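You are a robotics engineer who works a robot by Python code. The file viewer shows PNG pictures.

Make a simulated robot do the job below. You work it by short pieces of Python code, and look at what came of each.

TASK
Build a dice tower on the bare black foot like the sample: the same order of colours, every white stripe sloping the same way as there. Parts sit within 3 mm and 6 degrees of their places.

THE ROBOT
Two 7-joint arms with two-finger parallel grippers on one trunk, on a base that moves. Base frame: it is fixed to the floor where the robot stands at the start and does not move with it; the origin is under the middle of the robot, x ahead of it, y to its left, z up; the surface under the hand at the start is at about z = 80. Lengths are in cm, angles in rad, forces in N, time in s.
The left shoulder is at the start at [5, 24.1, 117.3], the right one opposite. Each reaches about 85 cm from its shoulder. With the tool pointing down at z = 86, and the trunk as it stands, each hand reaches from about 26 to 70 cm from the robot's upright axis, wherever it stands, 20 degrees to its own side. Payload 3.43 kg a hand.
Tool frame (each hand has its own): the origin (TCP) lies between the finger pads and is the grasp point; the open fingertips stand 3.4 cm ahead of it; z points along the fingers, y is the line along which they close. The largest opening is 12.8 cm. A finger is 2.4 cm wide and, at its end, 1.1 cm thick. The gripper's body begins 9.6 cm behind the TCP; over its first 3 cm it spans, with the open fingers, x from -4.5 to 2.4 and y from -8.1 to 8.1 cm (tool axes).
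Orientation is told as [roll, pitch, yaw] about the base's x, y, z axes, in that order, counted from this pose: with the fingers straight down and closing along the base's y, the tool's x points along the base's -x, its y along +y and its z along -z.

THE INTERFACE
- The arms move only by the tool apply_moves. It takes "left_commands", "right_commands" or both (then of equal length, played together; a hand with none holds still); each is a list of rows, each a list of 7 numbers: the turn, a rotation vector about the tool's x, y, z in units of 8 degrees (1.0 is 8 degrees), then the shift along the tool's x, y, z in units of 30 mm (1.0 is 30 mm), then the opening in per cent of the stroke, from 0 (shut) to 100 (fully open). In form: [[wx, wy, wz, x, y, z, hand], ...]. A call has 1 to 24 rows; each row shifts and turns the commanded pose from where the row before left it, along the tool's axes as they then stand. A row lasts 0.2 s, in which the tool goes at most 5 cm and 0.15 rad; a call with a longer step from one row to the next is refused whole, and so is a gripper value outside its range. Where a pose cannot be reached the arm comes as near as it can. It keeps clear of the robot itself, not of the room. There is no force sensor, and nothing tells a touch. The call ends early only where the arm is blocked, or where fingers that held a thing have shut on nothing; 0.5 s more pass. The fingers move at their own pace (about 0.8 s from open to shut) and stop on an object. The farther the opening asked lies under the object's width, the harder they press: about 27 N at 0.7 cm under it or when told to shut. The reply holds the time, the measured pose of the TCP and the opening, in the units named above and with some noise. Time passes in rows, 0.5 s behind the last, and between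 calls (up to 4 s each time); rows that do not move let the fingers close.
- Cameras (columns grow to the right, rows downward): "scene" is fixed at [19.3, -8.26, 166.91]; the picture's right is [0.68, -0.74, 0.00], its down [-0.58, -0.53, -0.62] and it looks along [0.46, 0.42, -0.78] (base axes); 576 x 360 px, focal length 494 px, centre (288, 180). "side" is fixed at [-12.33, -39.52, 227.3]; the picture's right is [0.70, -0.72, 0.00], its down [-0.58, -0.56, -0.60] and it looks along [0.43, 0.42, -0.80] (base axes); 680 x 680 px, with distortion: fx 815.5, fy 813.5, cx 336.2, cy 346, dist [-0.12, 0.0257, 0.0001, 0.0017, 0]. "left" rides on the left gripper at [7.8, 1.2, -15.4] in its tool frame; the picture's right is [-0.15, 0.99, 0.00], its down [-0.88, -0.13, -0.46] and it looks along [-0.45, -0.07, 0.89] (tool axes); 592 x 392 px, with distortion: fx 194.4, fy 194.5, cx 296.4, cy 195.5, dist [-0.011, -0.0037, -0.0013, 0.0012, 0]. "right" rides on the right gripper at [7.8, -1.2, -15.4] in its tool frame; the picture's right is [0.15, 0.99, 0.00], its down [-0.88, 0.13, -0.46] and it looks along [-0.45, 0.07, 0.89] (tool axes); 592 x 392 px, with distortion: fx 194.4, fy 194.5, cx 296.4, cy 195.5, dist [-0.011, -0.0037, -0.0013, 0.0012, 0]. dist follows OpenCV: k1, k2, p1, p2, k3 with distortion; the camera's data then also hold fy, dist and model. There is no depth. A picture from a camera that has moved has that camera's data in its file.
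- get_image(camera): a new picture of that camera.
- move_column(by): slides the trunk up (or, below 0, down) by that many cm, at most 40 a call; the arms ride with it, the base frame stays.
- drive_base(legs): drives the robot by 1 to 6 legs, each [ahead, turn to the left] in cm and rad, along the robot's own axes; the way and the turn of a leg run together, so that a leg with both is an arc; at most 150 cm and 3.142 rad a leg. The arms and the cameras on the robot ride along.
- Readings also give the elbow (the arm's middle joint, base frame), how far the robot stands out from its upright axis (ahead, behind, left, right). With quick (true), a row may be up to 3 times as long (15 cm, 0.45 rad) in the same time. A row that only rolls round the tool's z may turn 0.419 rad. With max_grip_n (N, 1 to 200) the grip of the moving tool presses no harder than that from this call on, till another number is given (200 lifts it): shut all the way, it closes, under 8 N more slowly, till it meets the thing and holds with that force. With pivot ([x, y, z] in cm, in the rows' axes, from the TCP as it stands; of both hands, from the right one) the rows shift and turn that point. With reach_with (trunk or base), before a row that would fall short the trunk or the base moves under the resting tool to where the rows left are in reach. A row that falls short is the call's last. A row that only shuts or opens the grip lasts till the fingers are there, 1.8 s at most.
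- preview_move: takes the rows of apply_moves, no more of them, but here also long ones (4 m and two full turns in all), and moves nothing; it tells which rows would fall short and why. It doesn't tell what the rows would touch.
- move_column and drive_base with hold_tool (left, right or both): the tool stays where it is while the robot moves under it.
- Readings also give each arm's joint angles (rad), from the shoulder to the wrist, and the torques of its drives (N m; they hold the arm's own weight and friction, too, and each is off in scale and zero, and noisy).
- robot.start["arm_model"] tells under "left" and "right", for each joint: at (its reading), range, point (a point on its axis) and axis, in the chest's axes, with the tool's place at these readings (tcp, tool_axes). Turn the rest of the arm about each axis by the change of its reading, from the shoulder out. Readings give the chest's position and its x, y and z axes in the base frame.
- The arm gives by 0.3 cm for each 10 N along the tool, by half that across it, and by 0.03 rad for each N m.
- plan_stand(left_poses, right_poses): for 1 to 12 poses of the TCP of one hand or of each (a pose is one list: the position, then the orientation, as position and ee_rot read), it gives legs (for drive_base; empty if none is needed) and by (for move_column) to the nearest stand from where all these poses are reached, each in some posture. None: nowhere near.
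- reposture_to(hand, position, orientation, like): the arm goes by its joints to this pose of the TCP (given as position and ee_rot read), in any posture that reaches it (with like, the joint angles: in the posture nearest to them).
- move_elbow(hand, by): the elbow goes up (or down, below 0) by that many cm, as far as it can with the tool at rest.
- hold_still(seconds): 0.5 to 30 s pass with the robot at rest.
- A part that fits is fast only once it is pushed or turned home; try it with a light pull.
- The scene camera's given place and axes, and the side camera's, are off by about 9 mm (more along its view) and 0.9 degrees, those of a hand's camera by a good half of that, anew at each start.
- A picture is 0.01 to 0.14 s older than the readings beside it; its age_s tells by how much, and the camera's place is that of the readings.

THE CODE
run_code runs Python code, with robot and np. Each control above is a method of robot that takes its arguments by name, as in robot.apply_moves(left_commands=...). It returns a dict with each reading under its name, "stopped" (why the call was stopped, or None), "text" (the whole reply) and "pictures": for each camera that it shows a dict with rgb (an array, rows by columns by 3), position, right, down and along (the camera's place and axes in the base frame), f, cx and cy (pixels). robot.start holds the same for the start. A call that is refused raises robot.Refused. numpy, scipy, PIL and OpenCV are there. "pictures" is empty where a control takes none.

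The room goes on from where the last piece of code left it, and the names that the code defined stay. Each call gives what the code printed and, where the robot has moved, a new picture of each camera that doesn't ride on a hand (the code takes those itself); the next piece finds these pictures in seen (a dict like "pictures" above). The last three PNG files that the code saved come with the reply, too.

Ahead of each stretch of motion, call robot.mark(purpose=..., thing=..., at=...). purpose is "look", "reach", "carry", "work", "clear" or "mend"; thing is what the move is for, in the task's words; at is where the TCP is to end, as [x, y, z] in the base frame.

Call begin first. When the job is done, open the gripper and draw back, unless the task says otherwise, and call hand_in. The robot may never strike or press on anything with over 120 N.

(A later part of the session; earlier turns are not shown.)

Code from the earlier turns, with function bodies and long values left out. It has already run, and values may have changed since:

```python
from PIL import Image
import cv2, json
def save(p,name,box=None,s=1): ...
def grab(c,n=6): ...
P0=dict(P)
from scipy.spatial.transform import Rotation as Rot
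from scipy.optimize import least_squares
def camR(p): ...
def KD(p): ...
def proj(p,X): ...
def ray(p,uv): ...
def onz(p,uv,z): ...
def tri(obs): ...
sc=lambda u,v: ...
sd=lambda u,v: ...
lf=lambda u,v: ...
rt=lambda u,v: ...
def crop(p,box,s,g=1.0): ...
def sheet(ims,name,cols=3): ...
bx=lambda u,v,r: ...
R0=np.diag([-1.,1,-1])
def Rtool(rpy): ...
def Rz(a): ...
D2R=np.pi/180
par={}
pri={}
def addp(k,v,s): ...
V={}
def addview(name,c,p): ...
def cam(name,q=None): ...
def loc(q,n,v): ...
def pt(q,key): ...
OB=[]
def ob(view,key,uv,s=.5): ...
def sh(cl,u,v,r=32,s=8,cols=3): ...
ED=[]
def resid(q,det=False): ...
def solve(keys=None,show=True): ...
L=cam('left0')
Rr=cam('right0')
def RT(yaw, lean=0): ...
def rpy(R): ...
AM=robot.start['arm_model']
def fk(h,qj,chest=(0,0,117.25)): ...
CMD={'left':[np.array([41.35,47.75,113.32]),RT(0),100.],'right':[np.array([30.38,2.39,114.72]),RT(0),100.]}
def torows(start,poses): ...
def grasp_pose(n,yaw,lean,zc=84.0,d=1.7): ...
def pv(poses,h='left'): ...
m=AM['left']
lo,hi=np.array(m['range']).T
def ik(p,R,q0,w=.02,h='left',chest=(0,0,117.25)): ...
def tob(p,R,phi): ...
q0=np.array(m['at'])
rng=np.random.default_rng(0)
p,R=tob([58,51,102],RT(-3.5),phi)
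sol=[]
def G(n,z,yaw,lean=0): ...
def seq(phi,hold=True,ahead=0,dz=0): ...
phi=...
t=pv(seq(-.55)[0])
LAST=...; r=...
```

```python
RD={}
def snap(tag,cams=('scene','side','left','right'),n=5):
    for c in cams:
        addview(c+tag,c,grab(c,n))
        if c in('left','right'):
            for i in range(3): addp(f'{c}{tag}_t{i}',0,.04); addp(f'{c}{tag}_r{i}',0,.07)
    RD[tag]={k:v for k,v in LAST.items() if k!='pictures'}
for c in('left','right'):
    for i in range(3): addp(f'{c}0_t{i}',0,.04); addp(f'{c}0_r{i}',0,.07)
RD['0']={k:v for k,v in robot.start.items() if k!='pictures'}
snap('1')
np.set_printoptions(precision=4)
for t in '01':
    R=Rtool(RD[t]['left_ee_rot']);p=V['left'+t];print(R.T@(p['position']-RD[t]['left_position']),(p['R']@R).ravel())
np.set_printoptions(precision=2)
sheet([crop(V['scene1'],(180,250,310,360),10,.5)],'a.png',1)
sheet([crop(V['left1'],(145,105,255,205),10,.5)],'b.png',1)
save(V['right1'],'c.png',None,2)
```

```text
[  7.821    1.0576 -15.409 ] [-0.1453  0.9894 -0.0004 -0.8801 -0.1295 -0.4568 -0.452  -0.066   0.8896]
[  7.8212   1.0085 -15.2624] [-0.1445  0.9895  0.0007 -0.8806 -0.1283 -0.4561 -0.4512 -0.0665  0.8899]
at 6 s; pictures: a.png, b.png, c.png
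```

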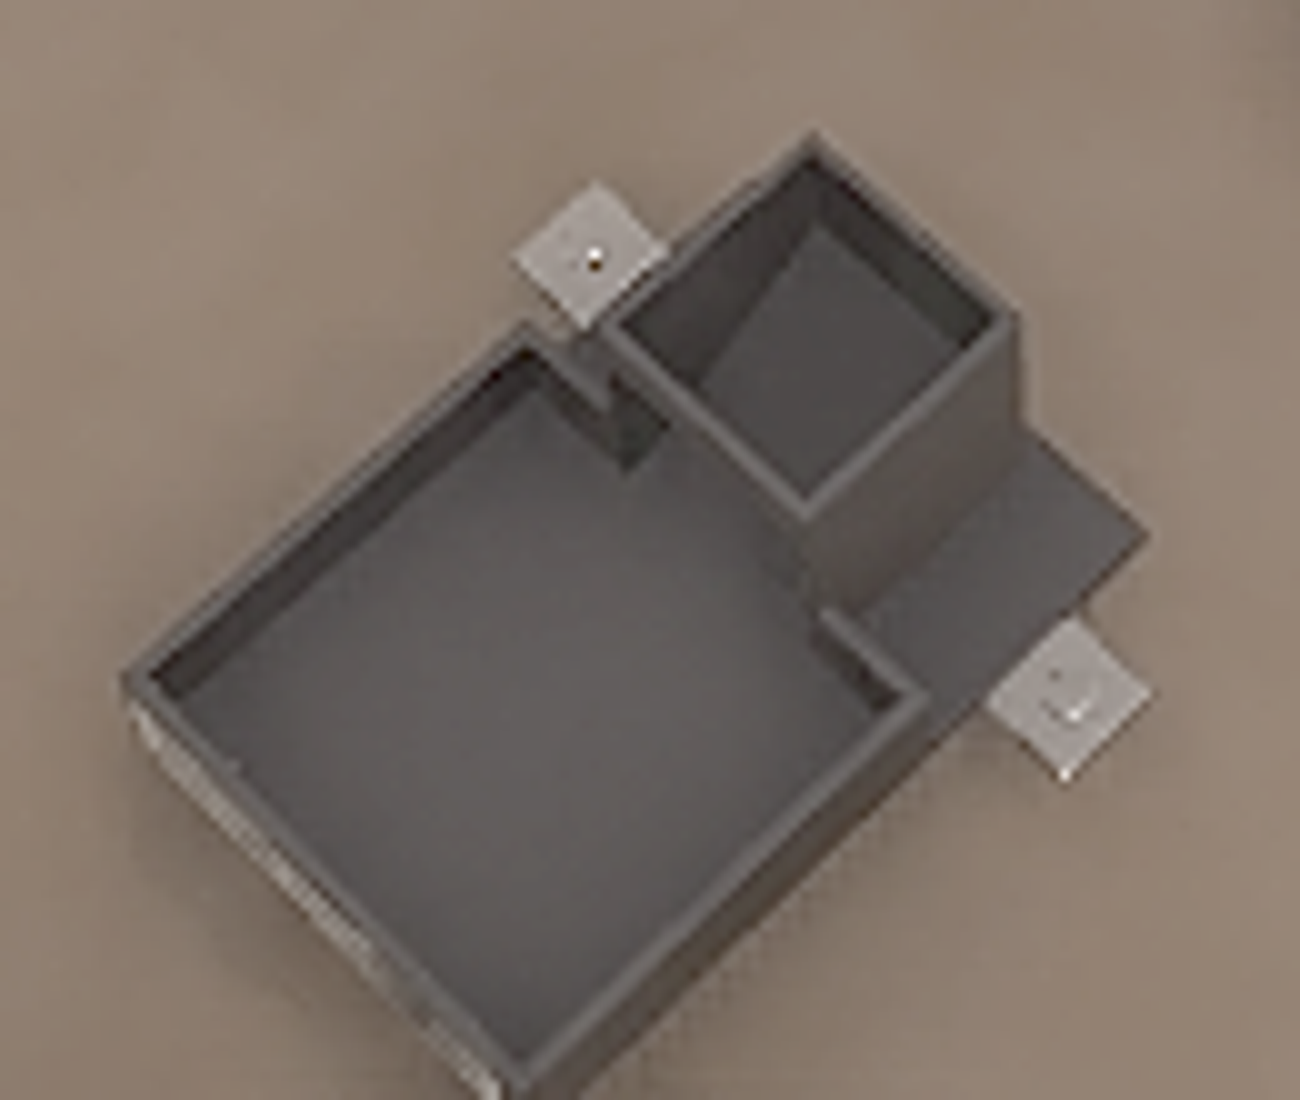

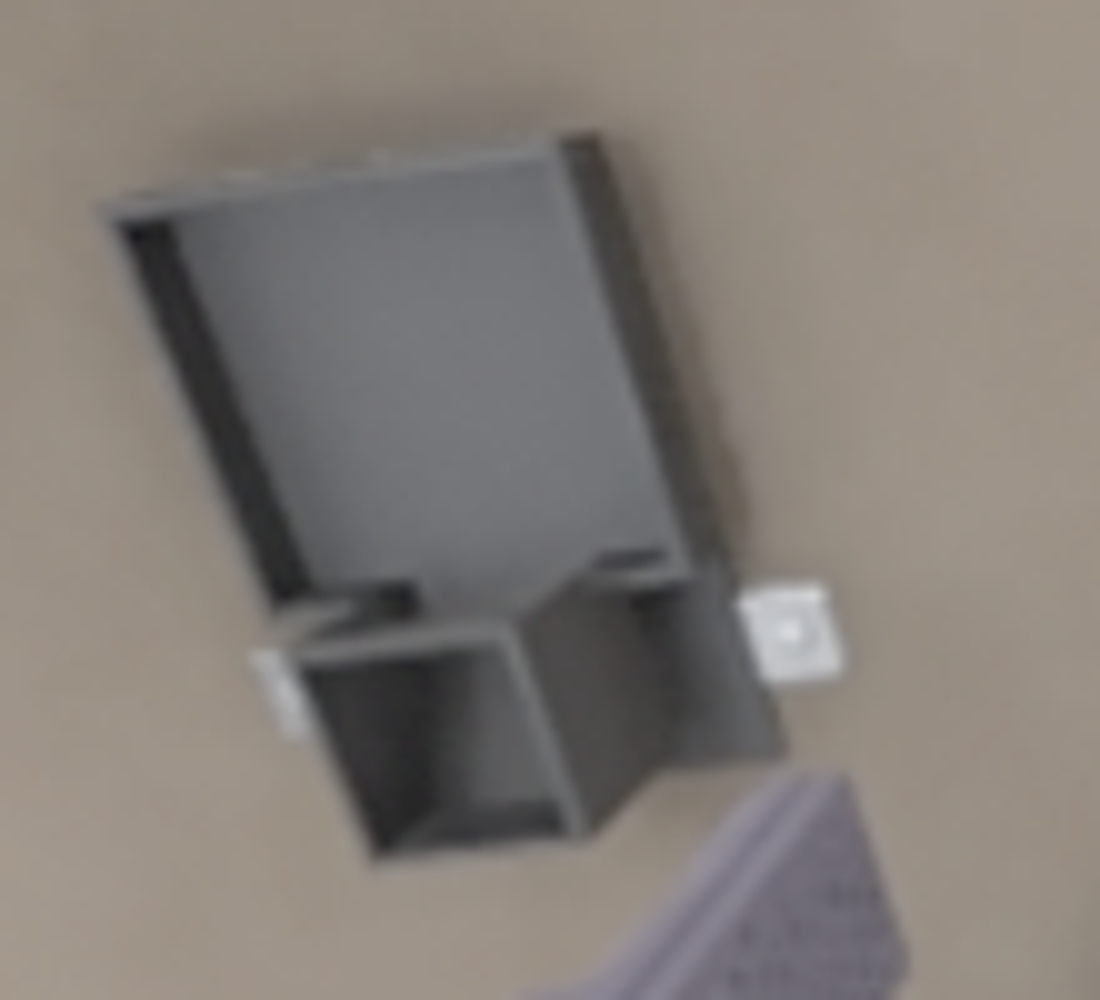

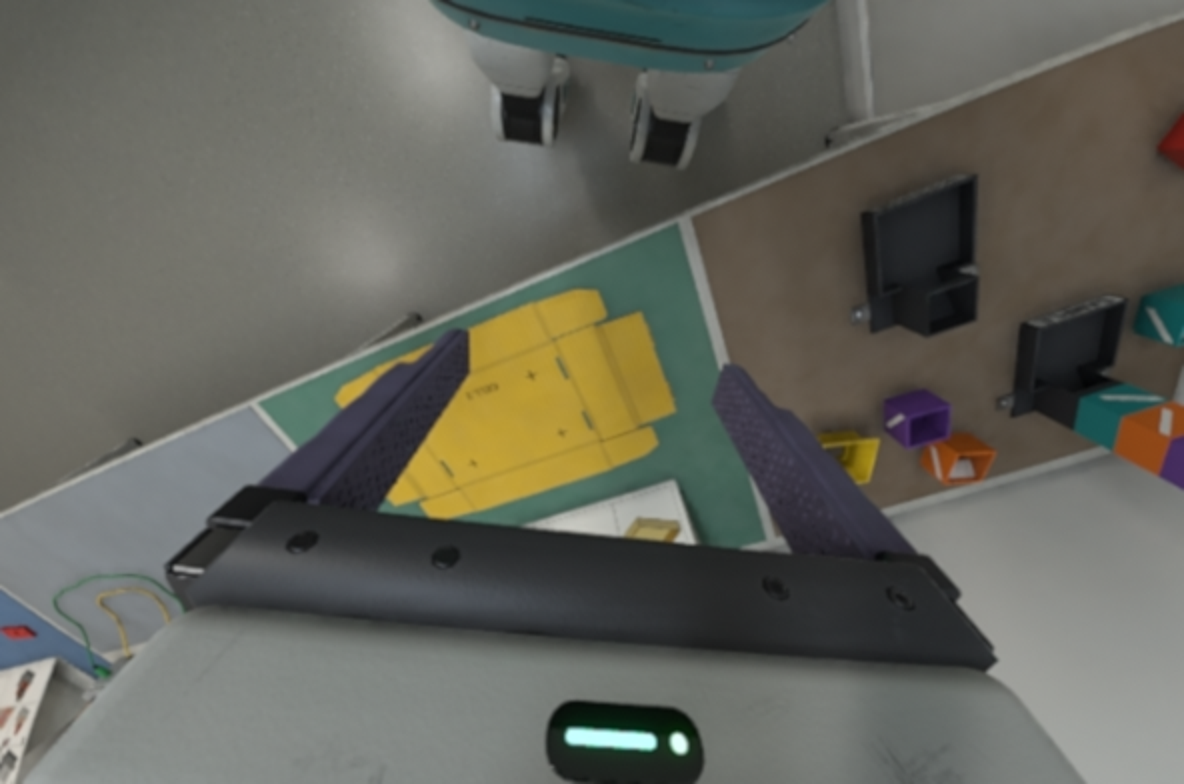

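```python
for key,a in [(('foot',0,1,1),(813,130)),(('foot',0,1,-1),(1022,313)),(('foot',0,-1,-1),(806,527)),(('foot',0,-1,1),(594,323)),(('foot','tray',0,1),(119,680)),(('foot','tray',0,-1),(519,1095))]:
    ob('scene1',key,(180+a[0]/10-.5,250+a[1]/10-.5))
for key,a in [(('foot',0,1,1),(592,840)),(('foot',0,1,-1),(368,868)),(('foot',0,-1,-1),(280,648)),(('foot',0,-1,1),(513,620)),(('foot','tray',0,1),(555,139)),(('foot','tray',0,-1),(97,205))]:
    ob('left1',key,(145+a[0]/10-.5,105+a[1]/10-.5))
for k in list(pri):
    if k[:-3] in V: pri[k]=(0,.02 if '_t' in k else .04)
from scipy.ndimage import map_coordinates, gaussian_filter1d
CORN=[(1,1),(1,-1),(-1,-1),(-1,1)]
def sil_edges(view,n,kt,kb):
    c=cam(view);keys=[(n,kt,*s) for s in CORN]+([(n,kb,*s) for s in CORN] if kb is not None else [])
    uv=proj(c,[pt(par,k) for k in keys]);h=cv2.convexHull(uv.astype(np.float32),returnPoints=False).ravel()
    return [(keys[h[i]],keys[h[(i+1)%len(h)]]) for i in range(len(h))]
def meas(view,ka,kb,rad=2.0,mode='chroma',t0=.15,t1=.85,nseg=2,thr=4):
    c=cam(view);A,B=pt(par,ka),pt(par,kb);im=V[view]['rgb'].astype(float);out=[]
    a,b=proj(c,[A,B]);ln=np.linalg.norm(b-a)
    if ln<6: return out
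    d=(b-a)/ln;nr=np.array([-d[1],d[0]]);s=np.arange(-rad-1.5,rad+1.51,.1)
    for j in range(nseg):
        ts=np.linspace(t0+(t1-t0)*j/nseg,t0+(t1-t0)*(j+1)/nseg,12);uv=proj(c,A+(B-A)*ts[:,None])
        X=uv[:,None,:]+s[None,:,None]*nr
        if X.min()<0 or X[...,0].max()>im.shape[1]-1 or X[...,1].max()>im.shape[0]-1: continue
        pr=np.stack([map_coordinates(im[...,k],[X[...,1],X[...,0]],order=1).mean(0) for k in range(3)],1)
        if mode=='chroma': pr=pr-.75*pr.mean(1,keepdims=True)
        g=np.linalg.norm(gaussian_filter1d(pr,5,axis=0,order=1,mode='nearest'),axis=1)*10
        ok=np.abs(s)<=rad+1e-6;i=np.argmax(g*ok)
        if abs(s[i])>rad-.15 or g[i]<thr: continue
        off=s[i]+.1*.5*(g[i-1]-g[i+1])/(g[i-1]-2*g[i]+g[i+1])
        tm=ts.mean();out.append((view,ka,kb,tm,proj(c,A+(B-A)*tm)[0]+off*nr,nr,.3))
    return out
def addsil(view,n,kt='top',kb='bot',only=None,**kw):
    global ED
    ED=[e for e in ED if not(e[0]==view and e[1][0]==n)]
    for ka,kb_ in sil_edges(view,n,kt,kb):
        if only is None or only(ka,kb_): ED+=meas(view,ka,kb_,**kw)
def resid(q,det=False):
    out=[];cache={}
    def P_(k):
        if k not in cache: cache[k]=pt(q,k)
        return cache[k]
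    for v in V:
        o=[x for x in OB if x[0]==v];ed=[x for x in ED if x[0]==v]
        if not o and not ed: continue
        c=cam(v,q)
        if o:
            e=(proj(c,[P_(x[1]) for x in o])-np.array([x[2] for x in o]))
            if det: print(v,'pts rms',np.sqrt((e**2).mean()).round(2),[(x[1],d.round(1)) for x,d in zip(o,e) if np.abs(d).max()>1.5])
            out.append((e/np.array([x[3] for x in o])[:,None]).ravel())
        if ed:
            e=((proj(c,[P_(x[1])*(1-x[3])+P_(x[2])*x[3] for x in ed])-np.array([x[4] for x in ed]))*np.array([x[5] for x in ed])).sum(1)
            if det: print(v,len(ed),'edges rms',np.sqrt((e**2).mean()).round(2),[(x[1],x[2][1:],round(d,1)) for x,d in zip(ed,e.tolist()) if abs(d)>.9])
            out.append(e/np.array([x[6] for x in ed]))
    return np.concatenate(out)
OB=[(v,k,uv,.8) for v,k,uv,s in OB if not(v=='left0' and k[:2]==('samp','tray'))]
for n in ['teal','red','orange','purple']:
    addsil('scene1',n);addsil('side1',n)
for v in ['scene1','side1']: addsil(v,'yellow','ytop',None,only=lambda a,b:a[2]+b[2]==2 or a[3]+b[3]==2)
for v,ns in {'left0':['teal','red'],'left1':['teal','red'],'right0':['red','purple'],'right1':['purple']}.items():
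    for n in ns: addsil(v,n)
for v in ['scene1','left0','left1','right1']: addsil(v,'foot',0,-.5,only=lambda a,b:a[1]==0 and b[1]==0 and a[2]+b[2]>=0,mode='lum')
solve()
def overlay(view,objs,box,s,g=.7):
    im=np.array(crop(V[view],box,s,g));c=cam(view)
    for n,kt,kb in objs:
        for kk in (kt,kb):
            if kk is None: continue
            uv=(proj(c,[pt(par,(n,kk,*x)) for x in CORN])+.5-box[:2])*s
            cv2.polylines(im,[(uv*16).astype(np.int32)],True,(0,255,0) if kk==kt else (255,255,0),1,cv2.LINE_AA,4)
    return Image.fromarray(im)
def around(view,X,r):
    u,v=proj(cam(view),X)[0].round().astype(int);return bx(int(u),int(v),r)
sheet([overlay(v,[('foot',0,None)],around(v,[46.4,22.4,86],30),8,.5) for v in ['scene1','side1','left1','right1']]+[overlay(v,[('teal','top','bot')],around(v,[61,53,84],30),8) for v in ['scene1','left1']],'a.png')
```

```text
scene_t0 0.60±0.30; scene_r0 0.07±0.16; scene_t1 -0.01±0.30; scene_r1 -0.00±0.18; scene_t2 -1.94±0.29; scene_r2 -0.22±0.16; side_t0 -0.34±0.42; side_r0 0.00±0.14; side_t1 0.22±0.42; side_r1 -0.01±0.16; side_t2 0.72±0.56; side_r2 0.32±0.17; left_t0 0.34±0.27; left_r0 0.14±0.21; left_t1 -0.35±0.25; left_r1 0.10±0.21; left_t2 -0.16±0.27; left_r2 -0.17±0.18; right_t0 -0.08±0.21; right_r0 0.20±0.20; right_t1 -0.01±0.23; right_r1 -0.36±0.21; right_t2 0.03±0.26; right_r2 0.40±0.18; zt 80.20±0.36; W 5.57±0.03; H 4.81±0.03; sp 0.93±0.19; hf 6.50±0.20; Wy 7.80±0.07; Hy 3.91±0.10; Hc 2.00±1.00; L 12.30±0.08; T 5.39±0.06; ht 2.61±0.23; wall 0.30±0.10; teal_x 60.94±0.34; teal_y 53.15±0.33; teal_a -4.70±0.51; red_x 39.61±0.27; red_y 53.06±0.29; red_a -44.55±0.46; orange_x 73.17±0.37; orange_y 25.38±0.27; orange_a -19.41±0.64; purple_x 63.32±0.32; purple_y 20.01±0.24; purple_a -1.49±0.69; yellow_x 66.01±0.33; yellow_y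 9.36±0.24; yellow_a -15.73±0.58; samp_x 68.51±0.37; samp_y 40.81±0.31; samp_a -1.13±0.49; foot_x 46.21±0.25; foot_y 22.48±0.21; foot_a -0.92±0.32
scene0 pts rms 0.45 []
side0 pts rms 0.35 []
left0 pts rms 0.53 [(('orange', 'top', -1, 1), array([-1. ,  1.5]))]
left0 22 edges rms 0.22 []
right0 pts rms 0.61 [(('foot', 'tray', 0, -1), array([1.7, 1.6]))]
right0 24 edges rms 0.32 [(('purple', 'bot', 1, -1), ('bot', -1, -1), -1.0)]
scene1 pts rms 0.34 []
scene1 56 edges rms 0.34 [(('teal', 'top', 1, -1), ('bot', 1, -1), -1.2), (('purple', 'bot', 1, -1), ('bot', -1, -1), -1.2), (('purple', 'top', 1, 1), ('top', 1, -1), -1.5)]
side1 52 edges rms 0.27 [(('purple', 'bot', 1, -1), ('bot', -1, -1), -1.5)]
left1 pts rms 0.51 []
left1 22 edges rms 0.24 []
right1 14 edges rms 0.52 [(('purple', 'bot', 1, -1), ('bot', -1, -1), -1.8)]
at 6 s; pictures: a.png
```

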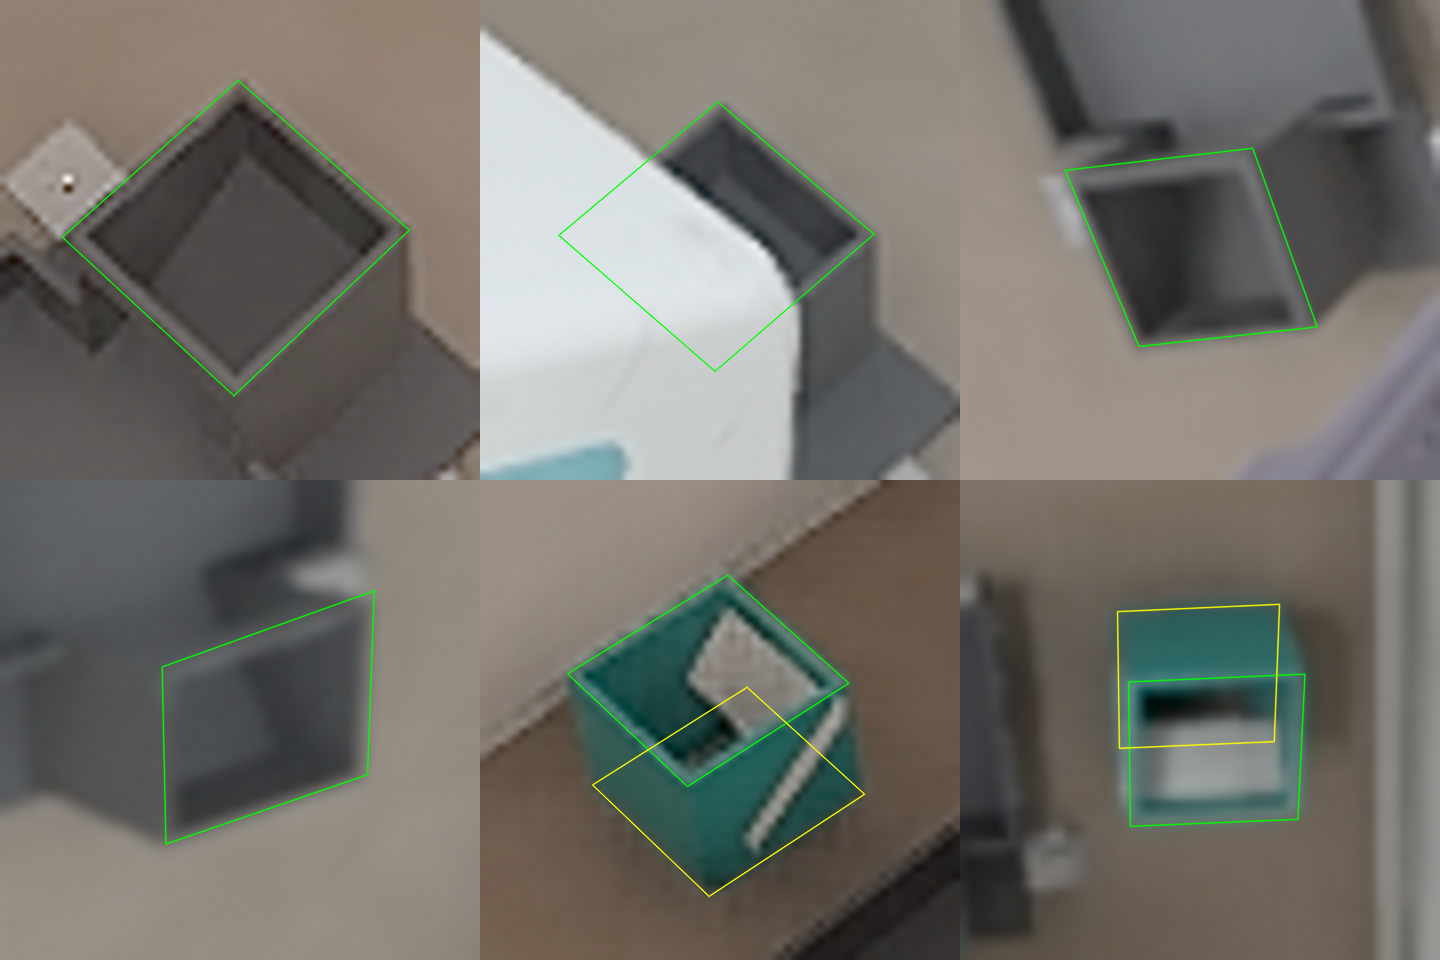

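```python
from scipy.special import comb
from scipy.interpolate import BSpline
CUR={'p':np.array([40.86,48.1,113.33]),'yaw':.55,'g':100.}
def path(ctrl,yaw,g,n,yr=(0,1),gr=(0,.6)):
    C=np.array([CUR['p']]+[np.array(c,float) for c in ctrl]);k=min(2 if len(C)>4 else 3,len(C)-1)
    kn=np.r_[[0]*k,np.linspace(0,1,len(C)-k+1),[1]*k];X=BSpline(kn,C,k)(np.linspace(0,1,400))
    s=np.r_[0,np.cumsum(np.linalg.norm(np.diff(X,axis=0),axis=1))];s/=max(s[-1],1e-9)
    t=np.arange(1,n+1)/n;e=.2*t+.8*(3*t*t-2*t**3)
    def ss(t,a,b):
        u=np.clip((t-a)/(b-a),0,1);return .4*u+.6*(3*u*u-2*u**3)
    return [(np.array([np.interp(ei,s,X[:,j]) for j in range(3)]),CUR['yaw']+(yaw-CUR['yaw'])*ss(ti,*yr),CUR['g']+(g-CUR['g'])*np.clip((ti-gr[0])/(gr[1]-gr[0]),0,1)) for ti,ei in zip(t,e)]
def rows_of(ps): return torows((CUR['p'],RT(CUR['yaw'])),[(p,RT(y),g) for p,y,g in ps])
def prev(ps): return robot.preview_move(left_commands=rows_of(ps))['text']
def go(ps,**kw):
    global LAST
    t=prev(ps)
    if not t.startswith('every'): print('NOT MOVED',t);return False
    r=robot.apply_moves(left_commands=rows_of(ps),**kw);LAST=r
    CUR.update(p=ps[-1][0].copy(),yaw=ps[-1][1],g=ps[-1][2])
    print('cmd',CUR['p'],round(CUR['yaw'],2),'| got',r['left_position'],np.array(r['left_ee_rot'])/D2R,'w',r['left_gripper_width'],'stop',r['stopped'],'\n  elbow',r['left_elbow'],'q',r['left_joint angles'],'tau',r['left_joint torques'],'chest',r['chest position'])
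    return r['stopped'] is None
def inTool():
    A=[];B=[]
    for t in RD:
        if 'left'+t in V:
            R=Rtool(RD[t]['left_ee_rot']);p=V['left'+t];A.append(R.T@(p['position']-RD[t]['left_position']));B.append(p['R']@R)
    return np.mean(A+[[7.8,1.17,-15.4]]*3,0),Rot.from_matrix(B).mean().as_matrix()
def tcp(tag):
    t,B=inTool();p=V['left'+tag];R=p['R'].T@B;return p['position']-R@t,R
print(tcp('1')[0],rpy(tcp('1')[1])/D2R)
tg=np.array([60.9,53.0,92.5])
ps=path([[50,52.5,109],[60.5,53,103],tg],-4.5,66,14)
robot.mark(purpose='reach',thing='teal part',at=[60.9,53.0,85.6])
go(ps)
snap('2',('scene','side','left'));print(tcp('2')[0],rpy(tcp('2')[1])/D2R)
overlay('left2',[('teal','top','bot'),('samp',0,1)],(100,60,500,300),3).save('a.png')
```

```text
[ 40.84  48.06 113.26] [0.09 0.14 0.6 ]
cmd [60.9 53.  92.5] -4.5 | got [60.87, 53.21, 92.69] [ 0.23  0.06 -4.53] w 8.42 stop None 
  elbow [32.0, 44.99, 119.26] q [0.829, 1.684, -1.037, 0.923, 1.754, -1.454, -0.284] tau [3.32, 10.07, 4.8, -0.15, 0.05, 0.07, 0.04] chest [-0.03, -0.0, 117.28]
[60.92 53.19 92.56] [ 0.13  0.06 -4.49]
at 10 s; pictures: scene, side, a.png
```

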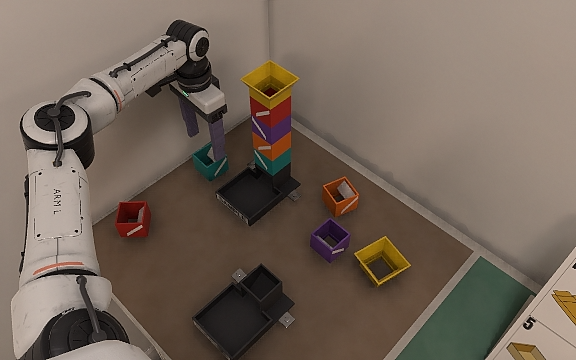

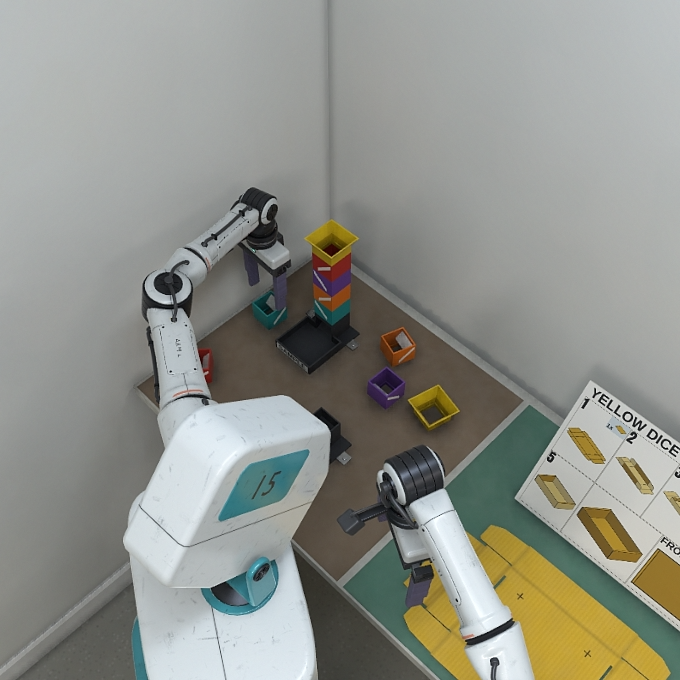

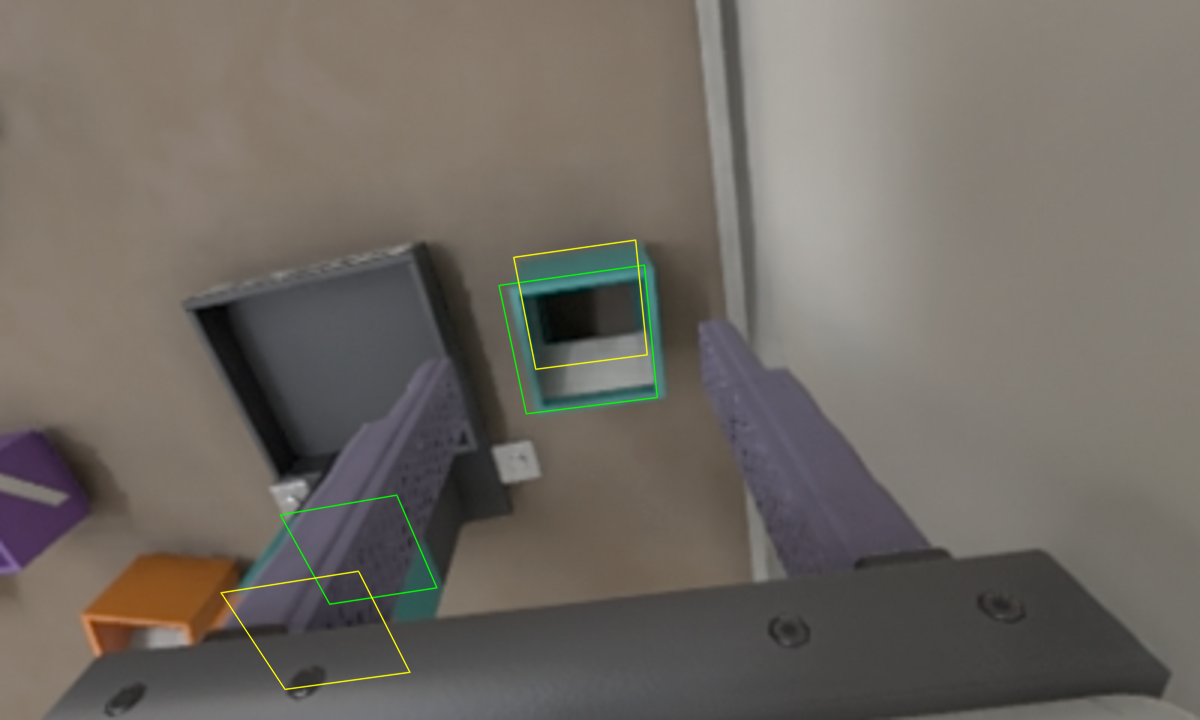

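```python
sheet([crop(V['left2'],(215,130,375,215),9,.7),crop(V['left1'],(215,140,375,225),9,.7)],'a.png',1)
sheet([crop(V['scene2'],(175,110,235,170),10,.7),crop(V['side2'],(235,265,295,325),10,.7),crop(V['scene1'],(75,100,160,175),7,.7),crop(V['side1'],(160,255,245,330),7,.7)],'b.png',2)
```

```text
at 10 s; pictures: a.png, b.png
```

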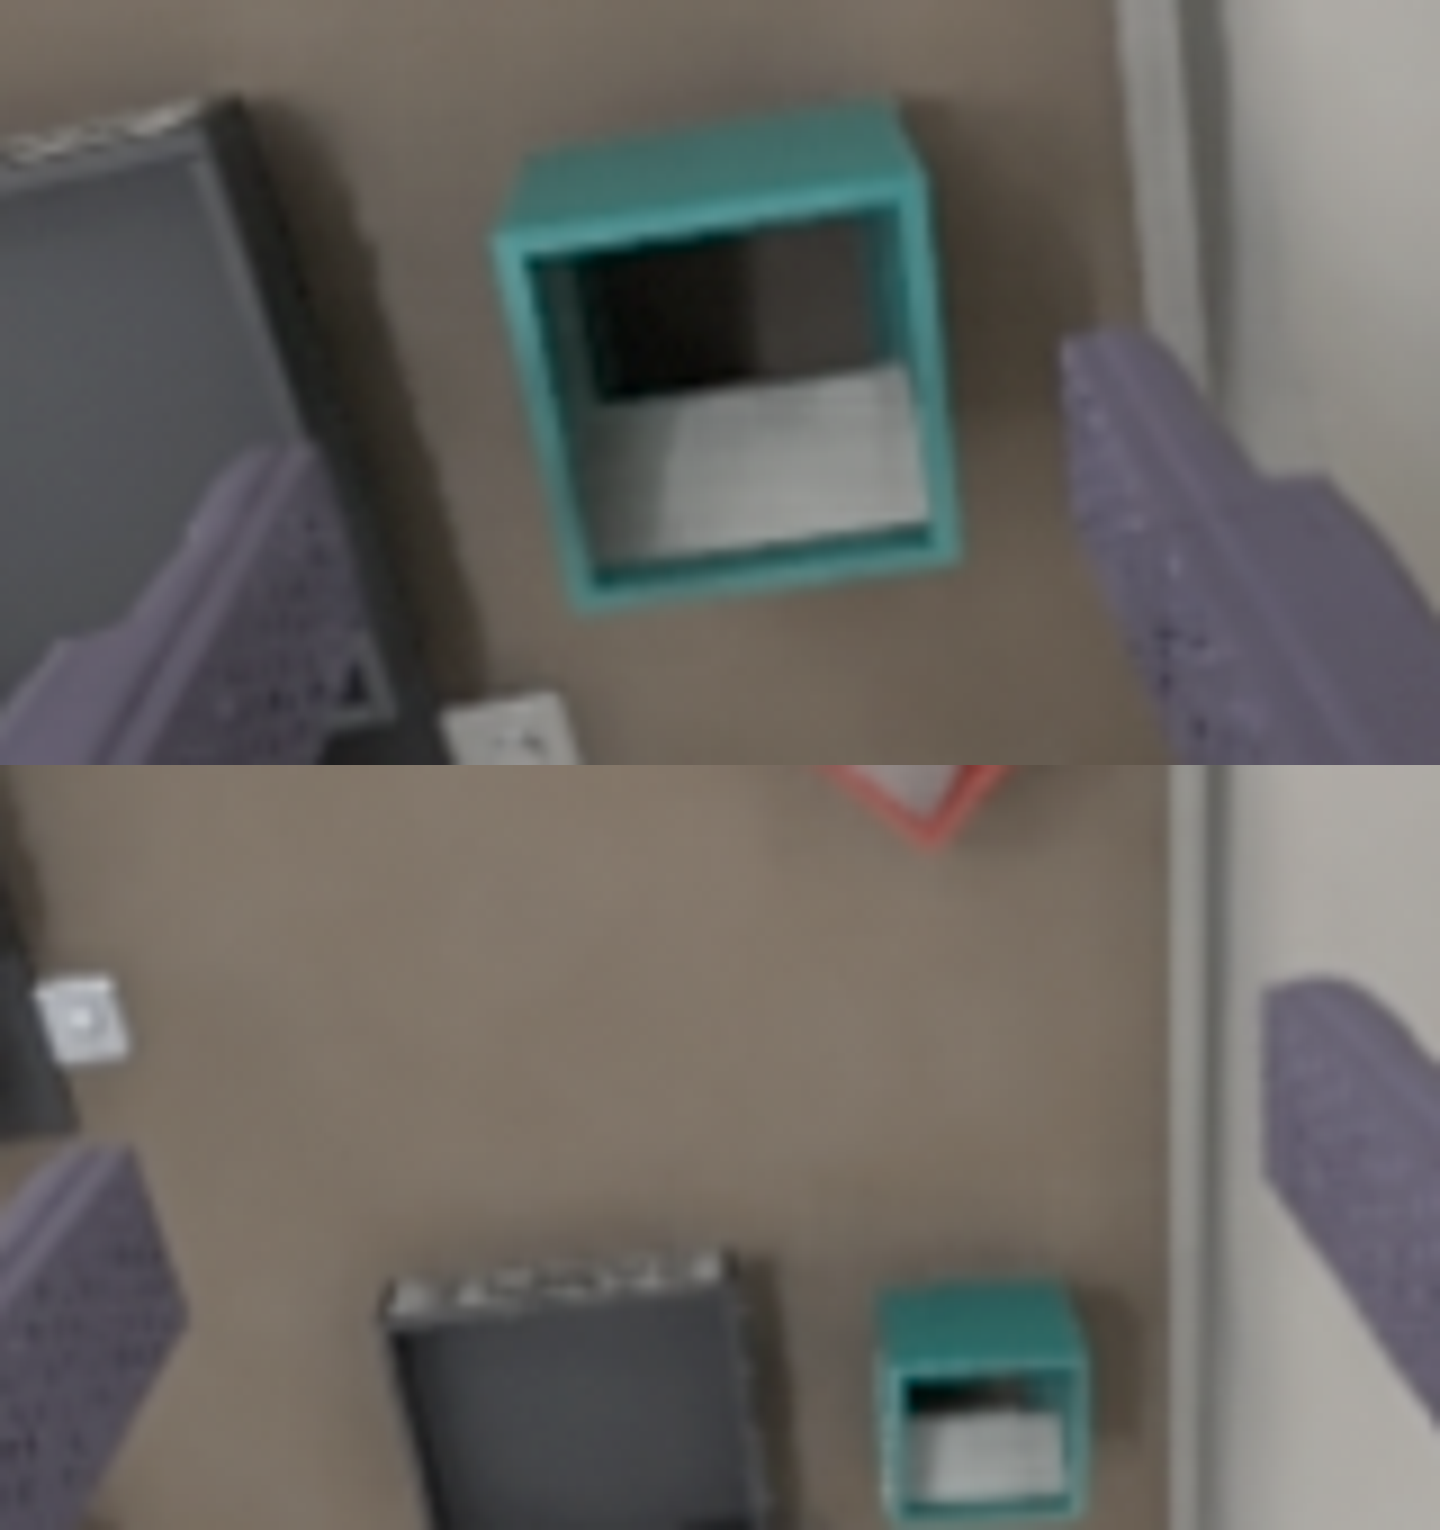

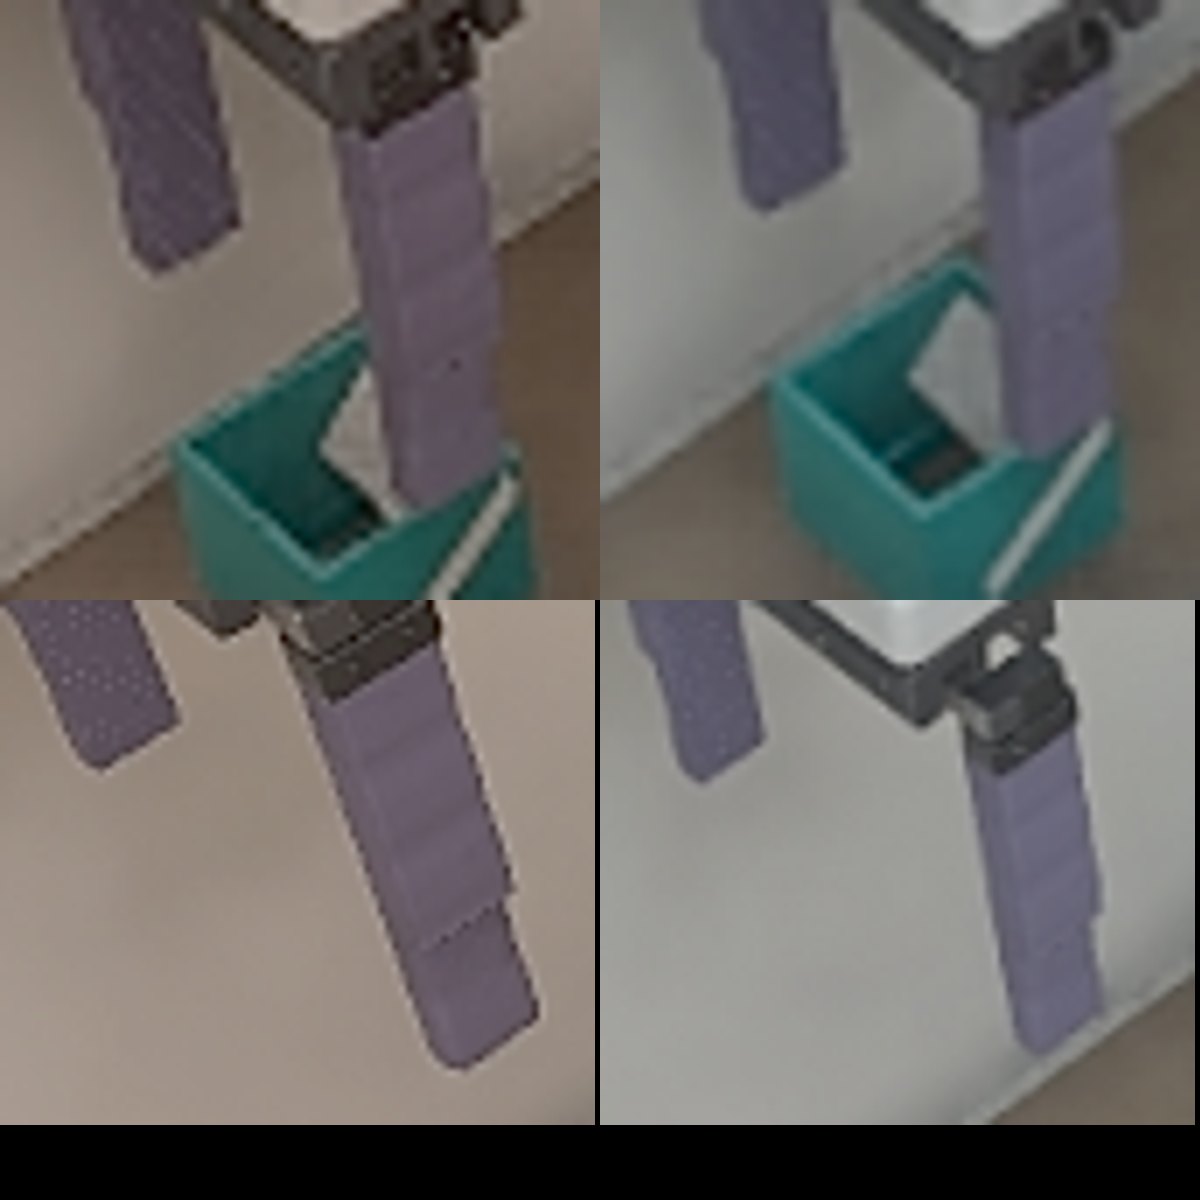

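```python
for k,v,s in [('fw',1.2,.05),('fo',0,.05),('fz',3.4,.08)]: addp(k,v,s)
TC={}
def retc():
    for t in RD:
        if 'left'+t in V: TC[t]=tcp(t)
retc()
_pt0=pt
def hpose(q,part,tag):
    p,R=TC[tag];B=R@R0
    return p+B@np.array([q[f'h{part}_{a}'] for a in 'xyz']),B@Rot.from_rotvec(np.array([q[f'h{part}_w{a}'] for a in 'xyz'])*D2R).as_matrix()
def pt(q,key):
    n,kind,sx,sy=key
    if kind=='tip':
        p,R=TC[n];return p+R@np.array([sx*q['fw'],sy*(RD[n]['left_gripper_width']/2+q['fo']),q['fz']])
    if ':' in n: # held part, origin at centre of its top
        part,tag=n.split(':');p,R=hpose(q,part,tag)
        w,z={'top':(q['W']/2,0),'in':(q['W']/2-q['wall'],0),'bot':(q['W']/2,-q['H']),'spig':(q.get('Ws',4.7)/2,-q['H']-q['sp']),'ytop':(q['Wy']/2,0),'ybot':(q['W']/2,-q['Hy']),'ycol':(q['W']/2,-q['Hy']+q['Hc']),'yspig':(q.get('Ws',4.7)/2,-q['Hy']-q['sp'])}[kind]
        return p+R@np.array([sx*w,sy*w,z])
    if kind=='in':
        w=q['W']/2-q['wall'];return loc(q,n,(sx*w,sy*w,q['sp']+q['H']))
    if isinstance(kind,str) and kind[0]=='i':
        w=q['W']/2-q['wall'];return loc(q,n,(sx*w,sy*w,q['hf']+int(kind[1:])*q['H']))
    return _pt0(q,key)
def cl(view,box,s,items,sig=.5):
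    for key,a in items: ob(view,key,(box[0]+a[0]/s-.5,box[1]+a[1]/s-.5),sig)
cl('left2',(215,130),9,[(('2','tip',1,1),(1060,340)),(('2','tip',-1,1),(1072,530)),(('2','tip',1,-1),(318,440)),
(('teal','top',-1,-1),(491,234)),(('teal','top',-1,1),(926,173)),(('teal','top',1,1),(963,563)),(('teal','top',1,-1),(574,614)),(('teal','bot',-1,-1),(526,155)),(('teal','bot',-1,1),(895,99)),(('samp','tray',0,1),(205,128))])
cl('left1',(215,140),9,[(('1','tip',1,1),(1262,223)),(('1','tip',-1,1),(1264,413)),(('1','tip',1,-1),(133,381)),(('1','tip',-1,-1),(190,555))])
cl('scene2',(175,110),10,[(('2','tip',1,1),(158,278)),(('2','tip',-1,1),(243,227))])
cl('side2',(235,265),10,[(('2','tip',1,1),(163,215)),(('2','tip',-1,1),(248,168))])
cl('scene1',(75,100),7,[(('1','tip',1,1),(99,173)),(('1','tip',-1,1),(181,120))])
cl('side1',(160,255),7,[(('1','tip',1,1),(100,185)),(('1','tip',-1,1),(167,140))])
solve(show=False)
def addloop(view,n,kind,sides=range(4),**kw):
    global ED
    ED=[e for e in ED if not(e[0]==view and e[1][:2]==(n,kind) and e[2][:2]==(n,kind))]
    for i in sides: ED+=meas(view,(n,kind,*CORN[i]),(n,kind,*CORN[(i+1)%4]),**kw)
addsil('left2','teal');addloop('left2','teal','in',mode='lum',rad=1.2)
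solve()
```

```text
scene_t0 0.73±0.23; scene_r0 0.34±0.12; scene_t1 0.38±0.22; scene_r1 0.04±0.12; scene_t2 -1.99±0.16; scene_r2 -0.28±0.10; side_t0 -0.34±0.34; side_r0 0.26±0.12; side_t1 0.92±0.38; side_r1 0.05±0.11; side_t2 0.14±0.28; side_r2 0.25±0.10; left_t0 0.22±0.05; left_r0 0.11±0.09; left_t1 -0.26±0.06; left_r1 0.62±0.09; left_t2 0.06±0.12; left_r2 -0.09±0.11; right_t0 -0.11±0.20; right_r0 0.12±0.18; right_t1 0.00±0.21; right_r1 -0.39±0.19; right_t2 0.29±0.19; right_r2 0.39±0.12; zt 79.70±0.21; W 5.61±0.01; H 4.84±0.02; sp 0.86±0.18; hf 6.40±0.20; Wy 7.87±0.06; Hy 3.94±0.10; Hc 2.00±1.00; L 12.38±0.06; T 5.42±0.05; ht 2.48±0.21; wall 0.35±0.02; teal_x 61.47±0.05; teal_y 53.54±0.03; teal_a -4.40±0.29; red_x 39.93±0.04; red_y 53.36±0.05; red_a -44.44±0.43; orange_x 73.80±0.09; orange_y 25.55±0.06; orange_a -19.39±0.62; purple_x 63.84±0.09; purple_y 20.11±0.06; purple_a -1.45±0.67; yellow_x 66.53±0.13; yellow_y 9.37±0.09; yellow_a -15.71±0.56; samp_x 69.08±0.08; samp_y 41.11±0.07; samp_a -0.99±0.38; foot_x 46.59±0.07; foot_y 22.59±0.07; foot_a -0.87±0.27; fw 1.17±0.02; fo 0.02±0.03; fz 3.37±0.08
scene0 pts rms 0.45 []
side0 pts rms 0.34 []
left0 pts rms 0.58 [(('orange', 'top', -1, 1), array([-1. ,  1.7]))]
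left0 22 edges rms 0.23 []
right0 pts rms 0.61 [(('foot', 'tray', 0, -1), array([1.6, 1.7]))]
right0 24 edges rms 0.32 [(('purple', 'bot', 1, -1), ('bot', -1, -1), -1.0)]
scene1 pts rms 0.33 []
scene1 56 edges rms 0.34 [(('teal', 'top', 1, -1), ('bot', 1, -1), -1.2), (('purple', 'bot', 1, -1), ('bot', -1, -1), -1.2), (('purple', 'top', 1, 1), ('top', 1, -1), -1.5)]
side1 pts rms 0.23 []
side1 52 edges rms 0.27 [(('purple', 'bot', 1, -1), ('bot', -1, -1), -1.5)]
left1 pts rms 0.44 []
left1 22 edges rms 0.26 []
right1 14 edges rms 0.52 [(('purple', 'bot', 1, -1), ('bot', -1, -1), -1.8)]
scene2 pts rms 0.22 []
side2 pts rms 0.31 []
left2 pts rms 0.24 []
left2 20 edges rms 0.19 []
at 10 s; pictures: none, as the robot has not moved
```

```python
print(onz(cam('left2'),[(215+u/9,130+100/9) for u in (1122,1180,1222)],79.7))
CUR['p']=tcp('2')[0].copy()
tg=np.array([61.47,53.52,85.0])
ps=path([[61.47,53.52,89.5],tg],-4.4,66,6)
ps+=[(tg,-4.4,35)]
robot.mark(purpose='reach',thing='teal part',at=tg.tolist())
go(ps)
snap('3',('scene','side','left'));retc();print(TC['3'][0],rpy(TC['3'][1])/D2R)
overlay('left3',[('teal','top','bot')],(200,100,400,280),5).save('a.png')
```

```text
[[59.99 60.22 79.7 ]
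 [60.19 61.12 79.7 ]
 [60.33 61.77 79.7 ]]
cmd [61.47 53.52 85.  ] -4.4 | got [61.44, 53.74, 84.82] [ 0.06  0.06 -4.3 ] w 4.48 stop None 
  elbow [34.21, 43.44, 116.62] q [0.745, 1.569, -1.152, 0.791, 1.862, -1.283, -0.356] tau [3.78, 10.94, 4.15, -0.88, 0.02, -0.06, 0.02] chest [-0.03, -0.0, 117.28]
[61.49 53.64 85.  ] [ 0.18  0.02 -4.44]
at 12 s; pictures: scene, side, a.png
```

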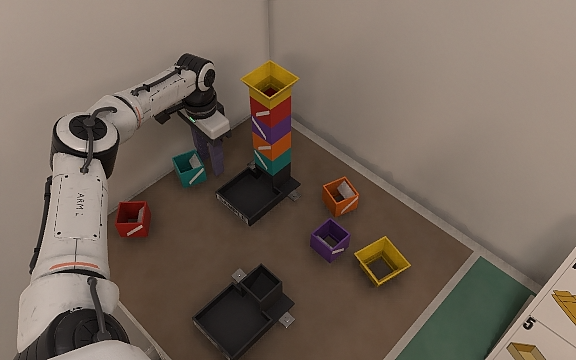

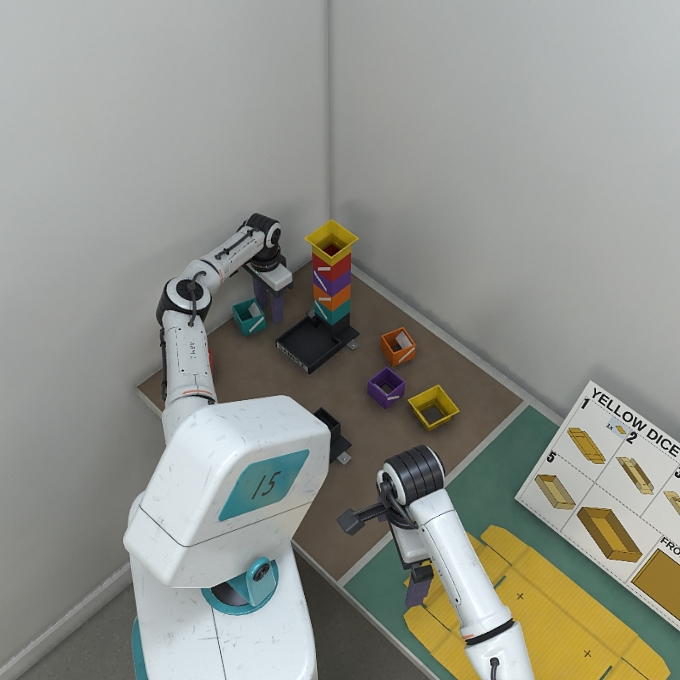

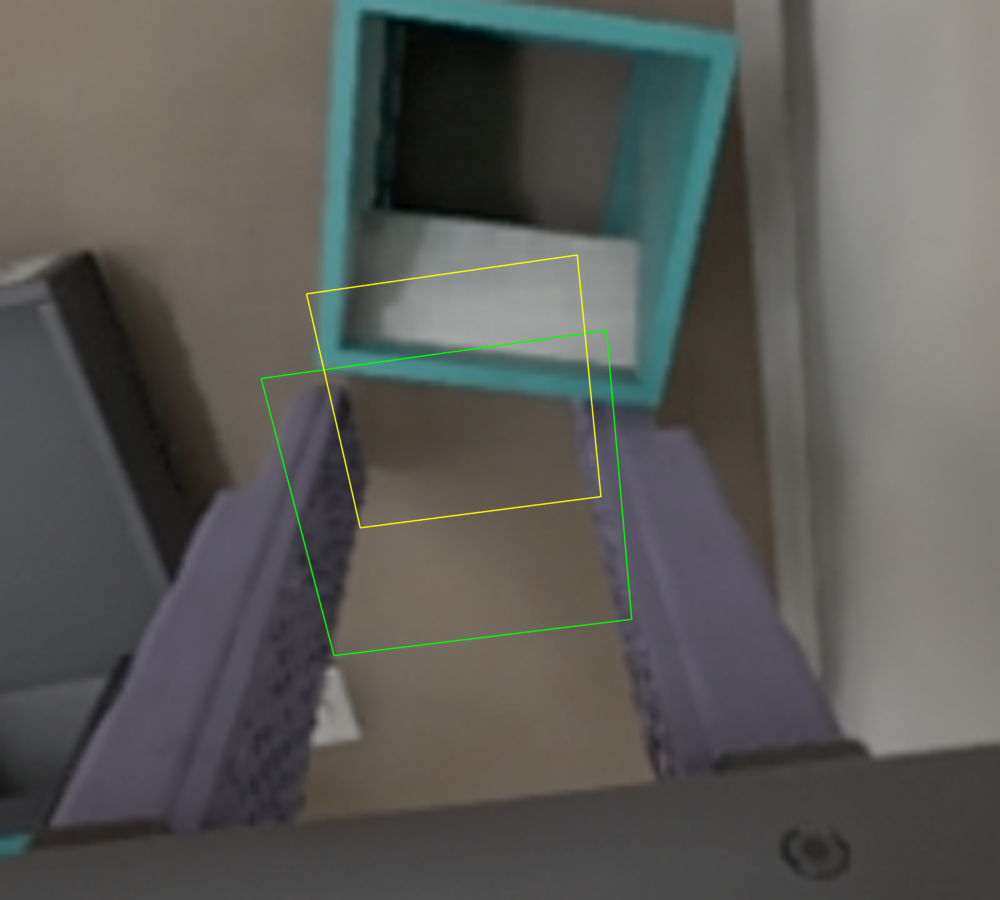

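```python
print(LAST['text'][:60],RD['2']['time'])
for k,v,s in [('tealb_x',56.3,3),('tealb_y',54.5,3),('tealb_a',-17,20)]: addp(k,v,s)
cl('left3',(200,100),5,[(('tealb','top',1,1),(659,405)),(('tealb','top',1,-1),(317,369)),(('tealb','top',-1,1),(738,36))],.8)
solve(['tealb_x','tealb_y','tealb_a'],False)
addloop('left3','tealb','top');addloop('left3','tealb','in',mode='lum',rad=1.5);addsil('scene3','tealb');addsil('side3','tealb')
solve(show=False);print({k:round(v,2) for k,v in par.items() if k.startswith(('tealb','foot','left_')) or len(k)<5})
sheet([overlay('left3',[('tealb','top','bot')],(150,0,450,260),3),crop(V['left2'],(150,0,450,260),3,.7)],'a.png',2)
sheet([crop(V['left1'],(280,0,360,80),8,.7),crop(V['right1'],(390,0,470,80),8,.7),crop(V['right0'],(380,50,460,130),8,.7),crop(V['side1'],(20,580,100,660),8,.7)],'b.png',2)
```

```text
time: 12.2
left_position: [61.44, 53.74, 84.82]
left_ee_rot: 9.7
{'left_t0': 0.21, 'left_r0': 0.12, 'left_t1': -0.28, 'left_r1': 0.66, 'left_t2': 0.11, 'left_r2': -0.09, 'zt': 79.68, 'W': 5.6, 'H': 4.85, 'sp': 0.86, 'hf': 6.37, 'Wy': 7.87, 'Hy': 3.93, 'Hc': 2.0, 'L': 12.38, 'T': 5.42, 'ht': 2.45, 'wall': 0.33, 'foot_x': 46.6, 'foot_y': 22.63, 'foot_a': -0.84, 'fw': 1.17, 'fo': 0.01, 'fz': 3.36, 'tealb_x': 56.79, 'tealb_y': 55.45, 'tealb_a': -19.75}
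at 12 s; pictures: a.png, b.png
```

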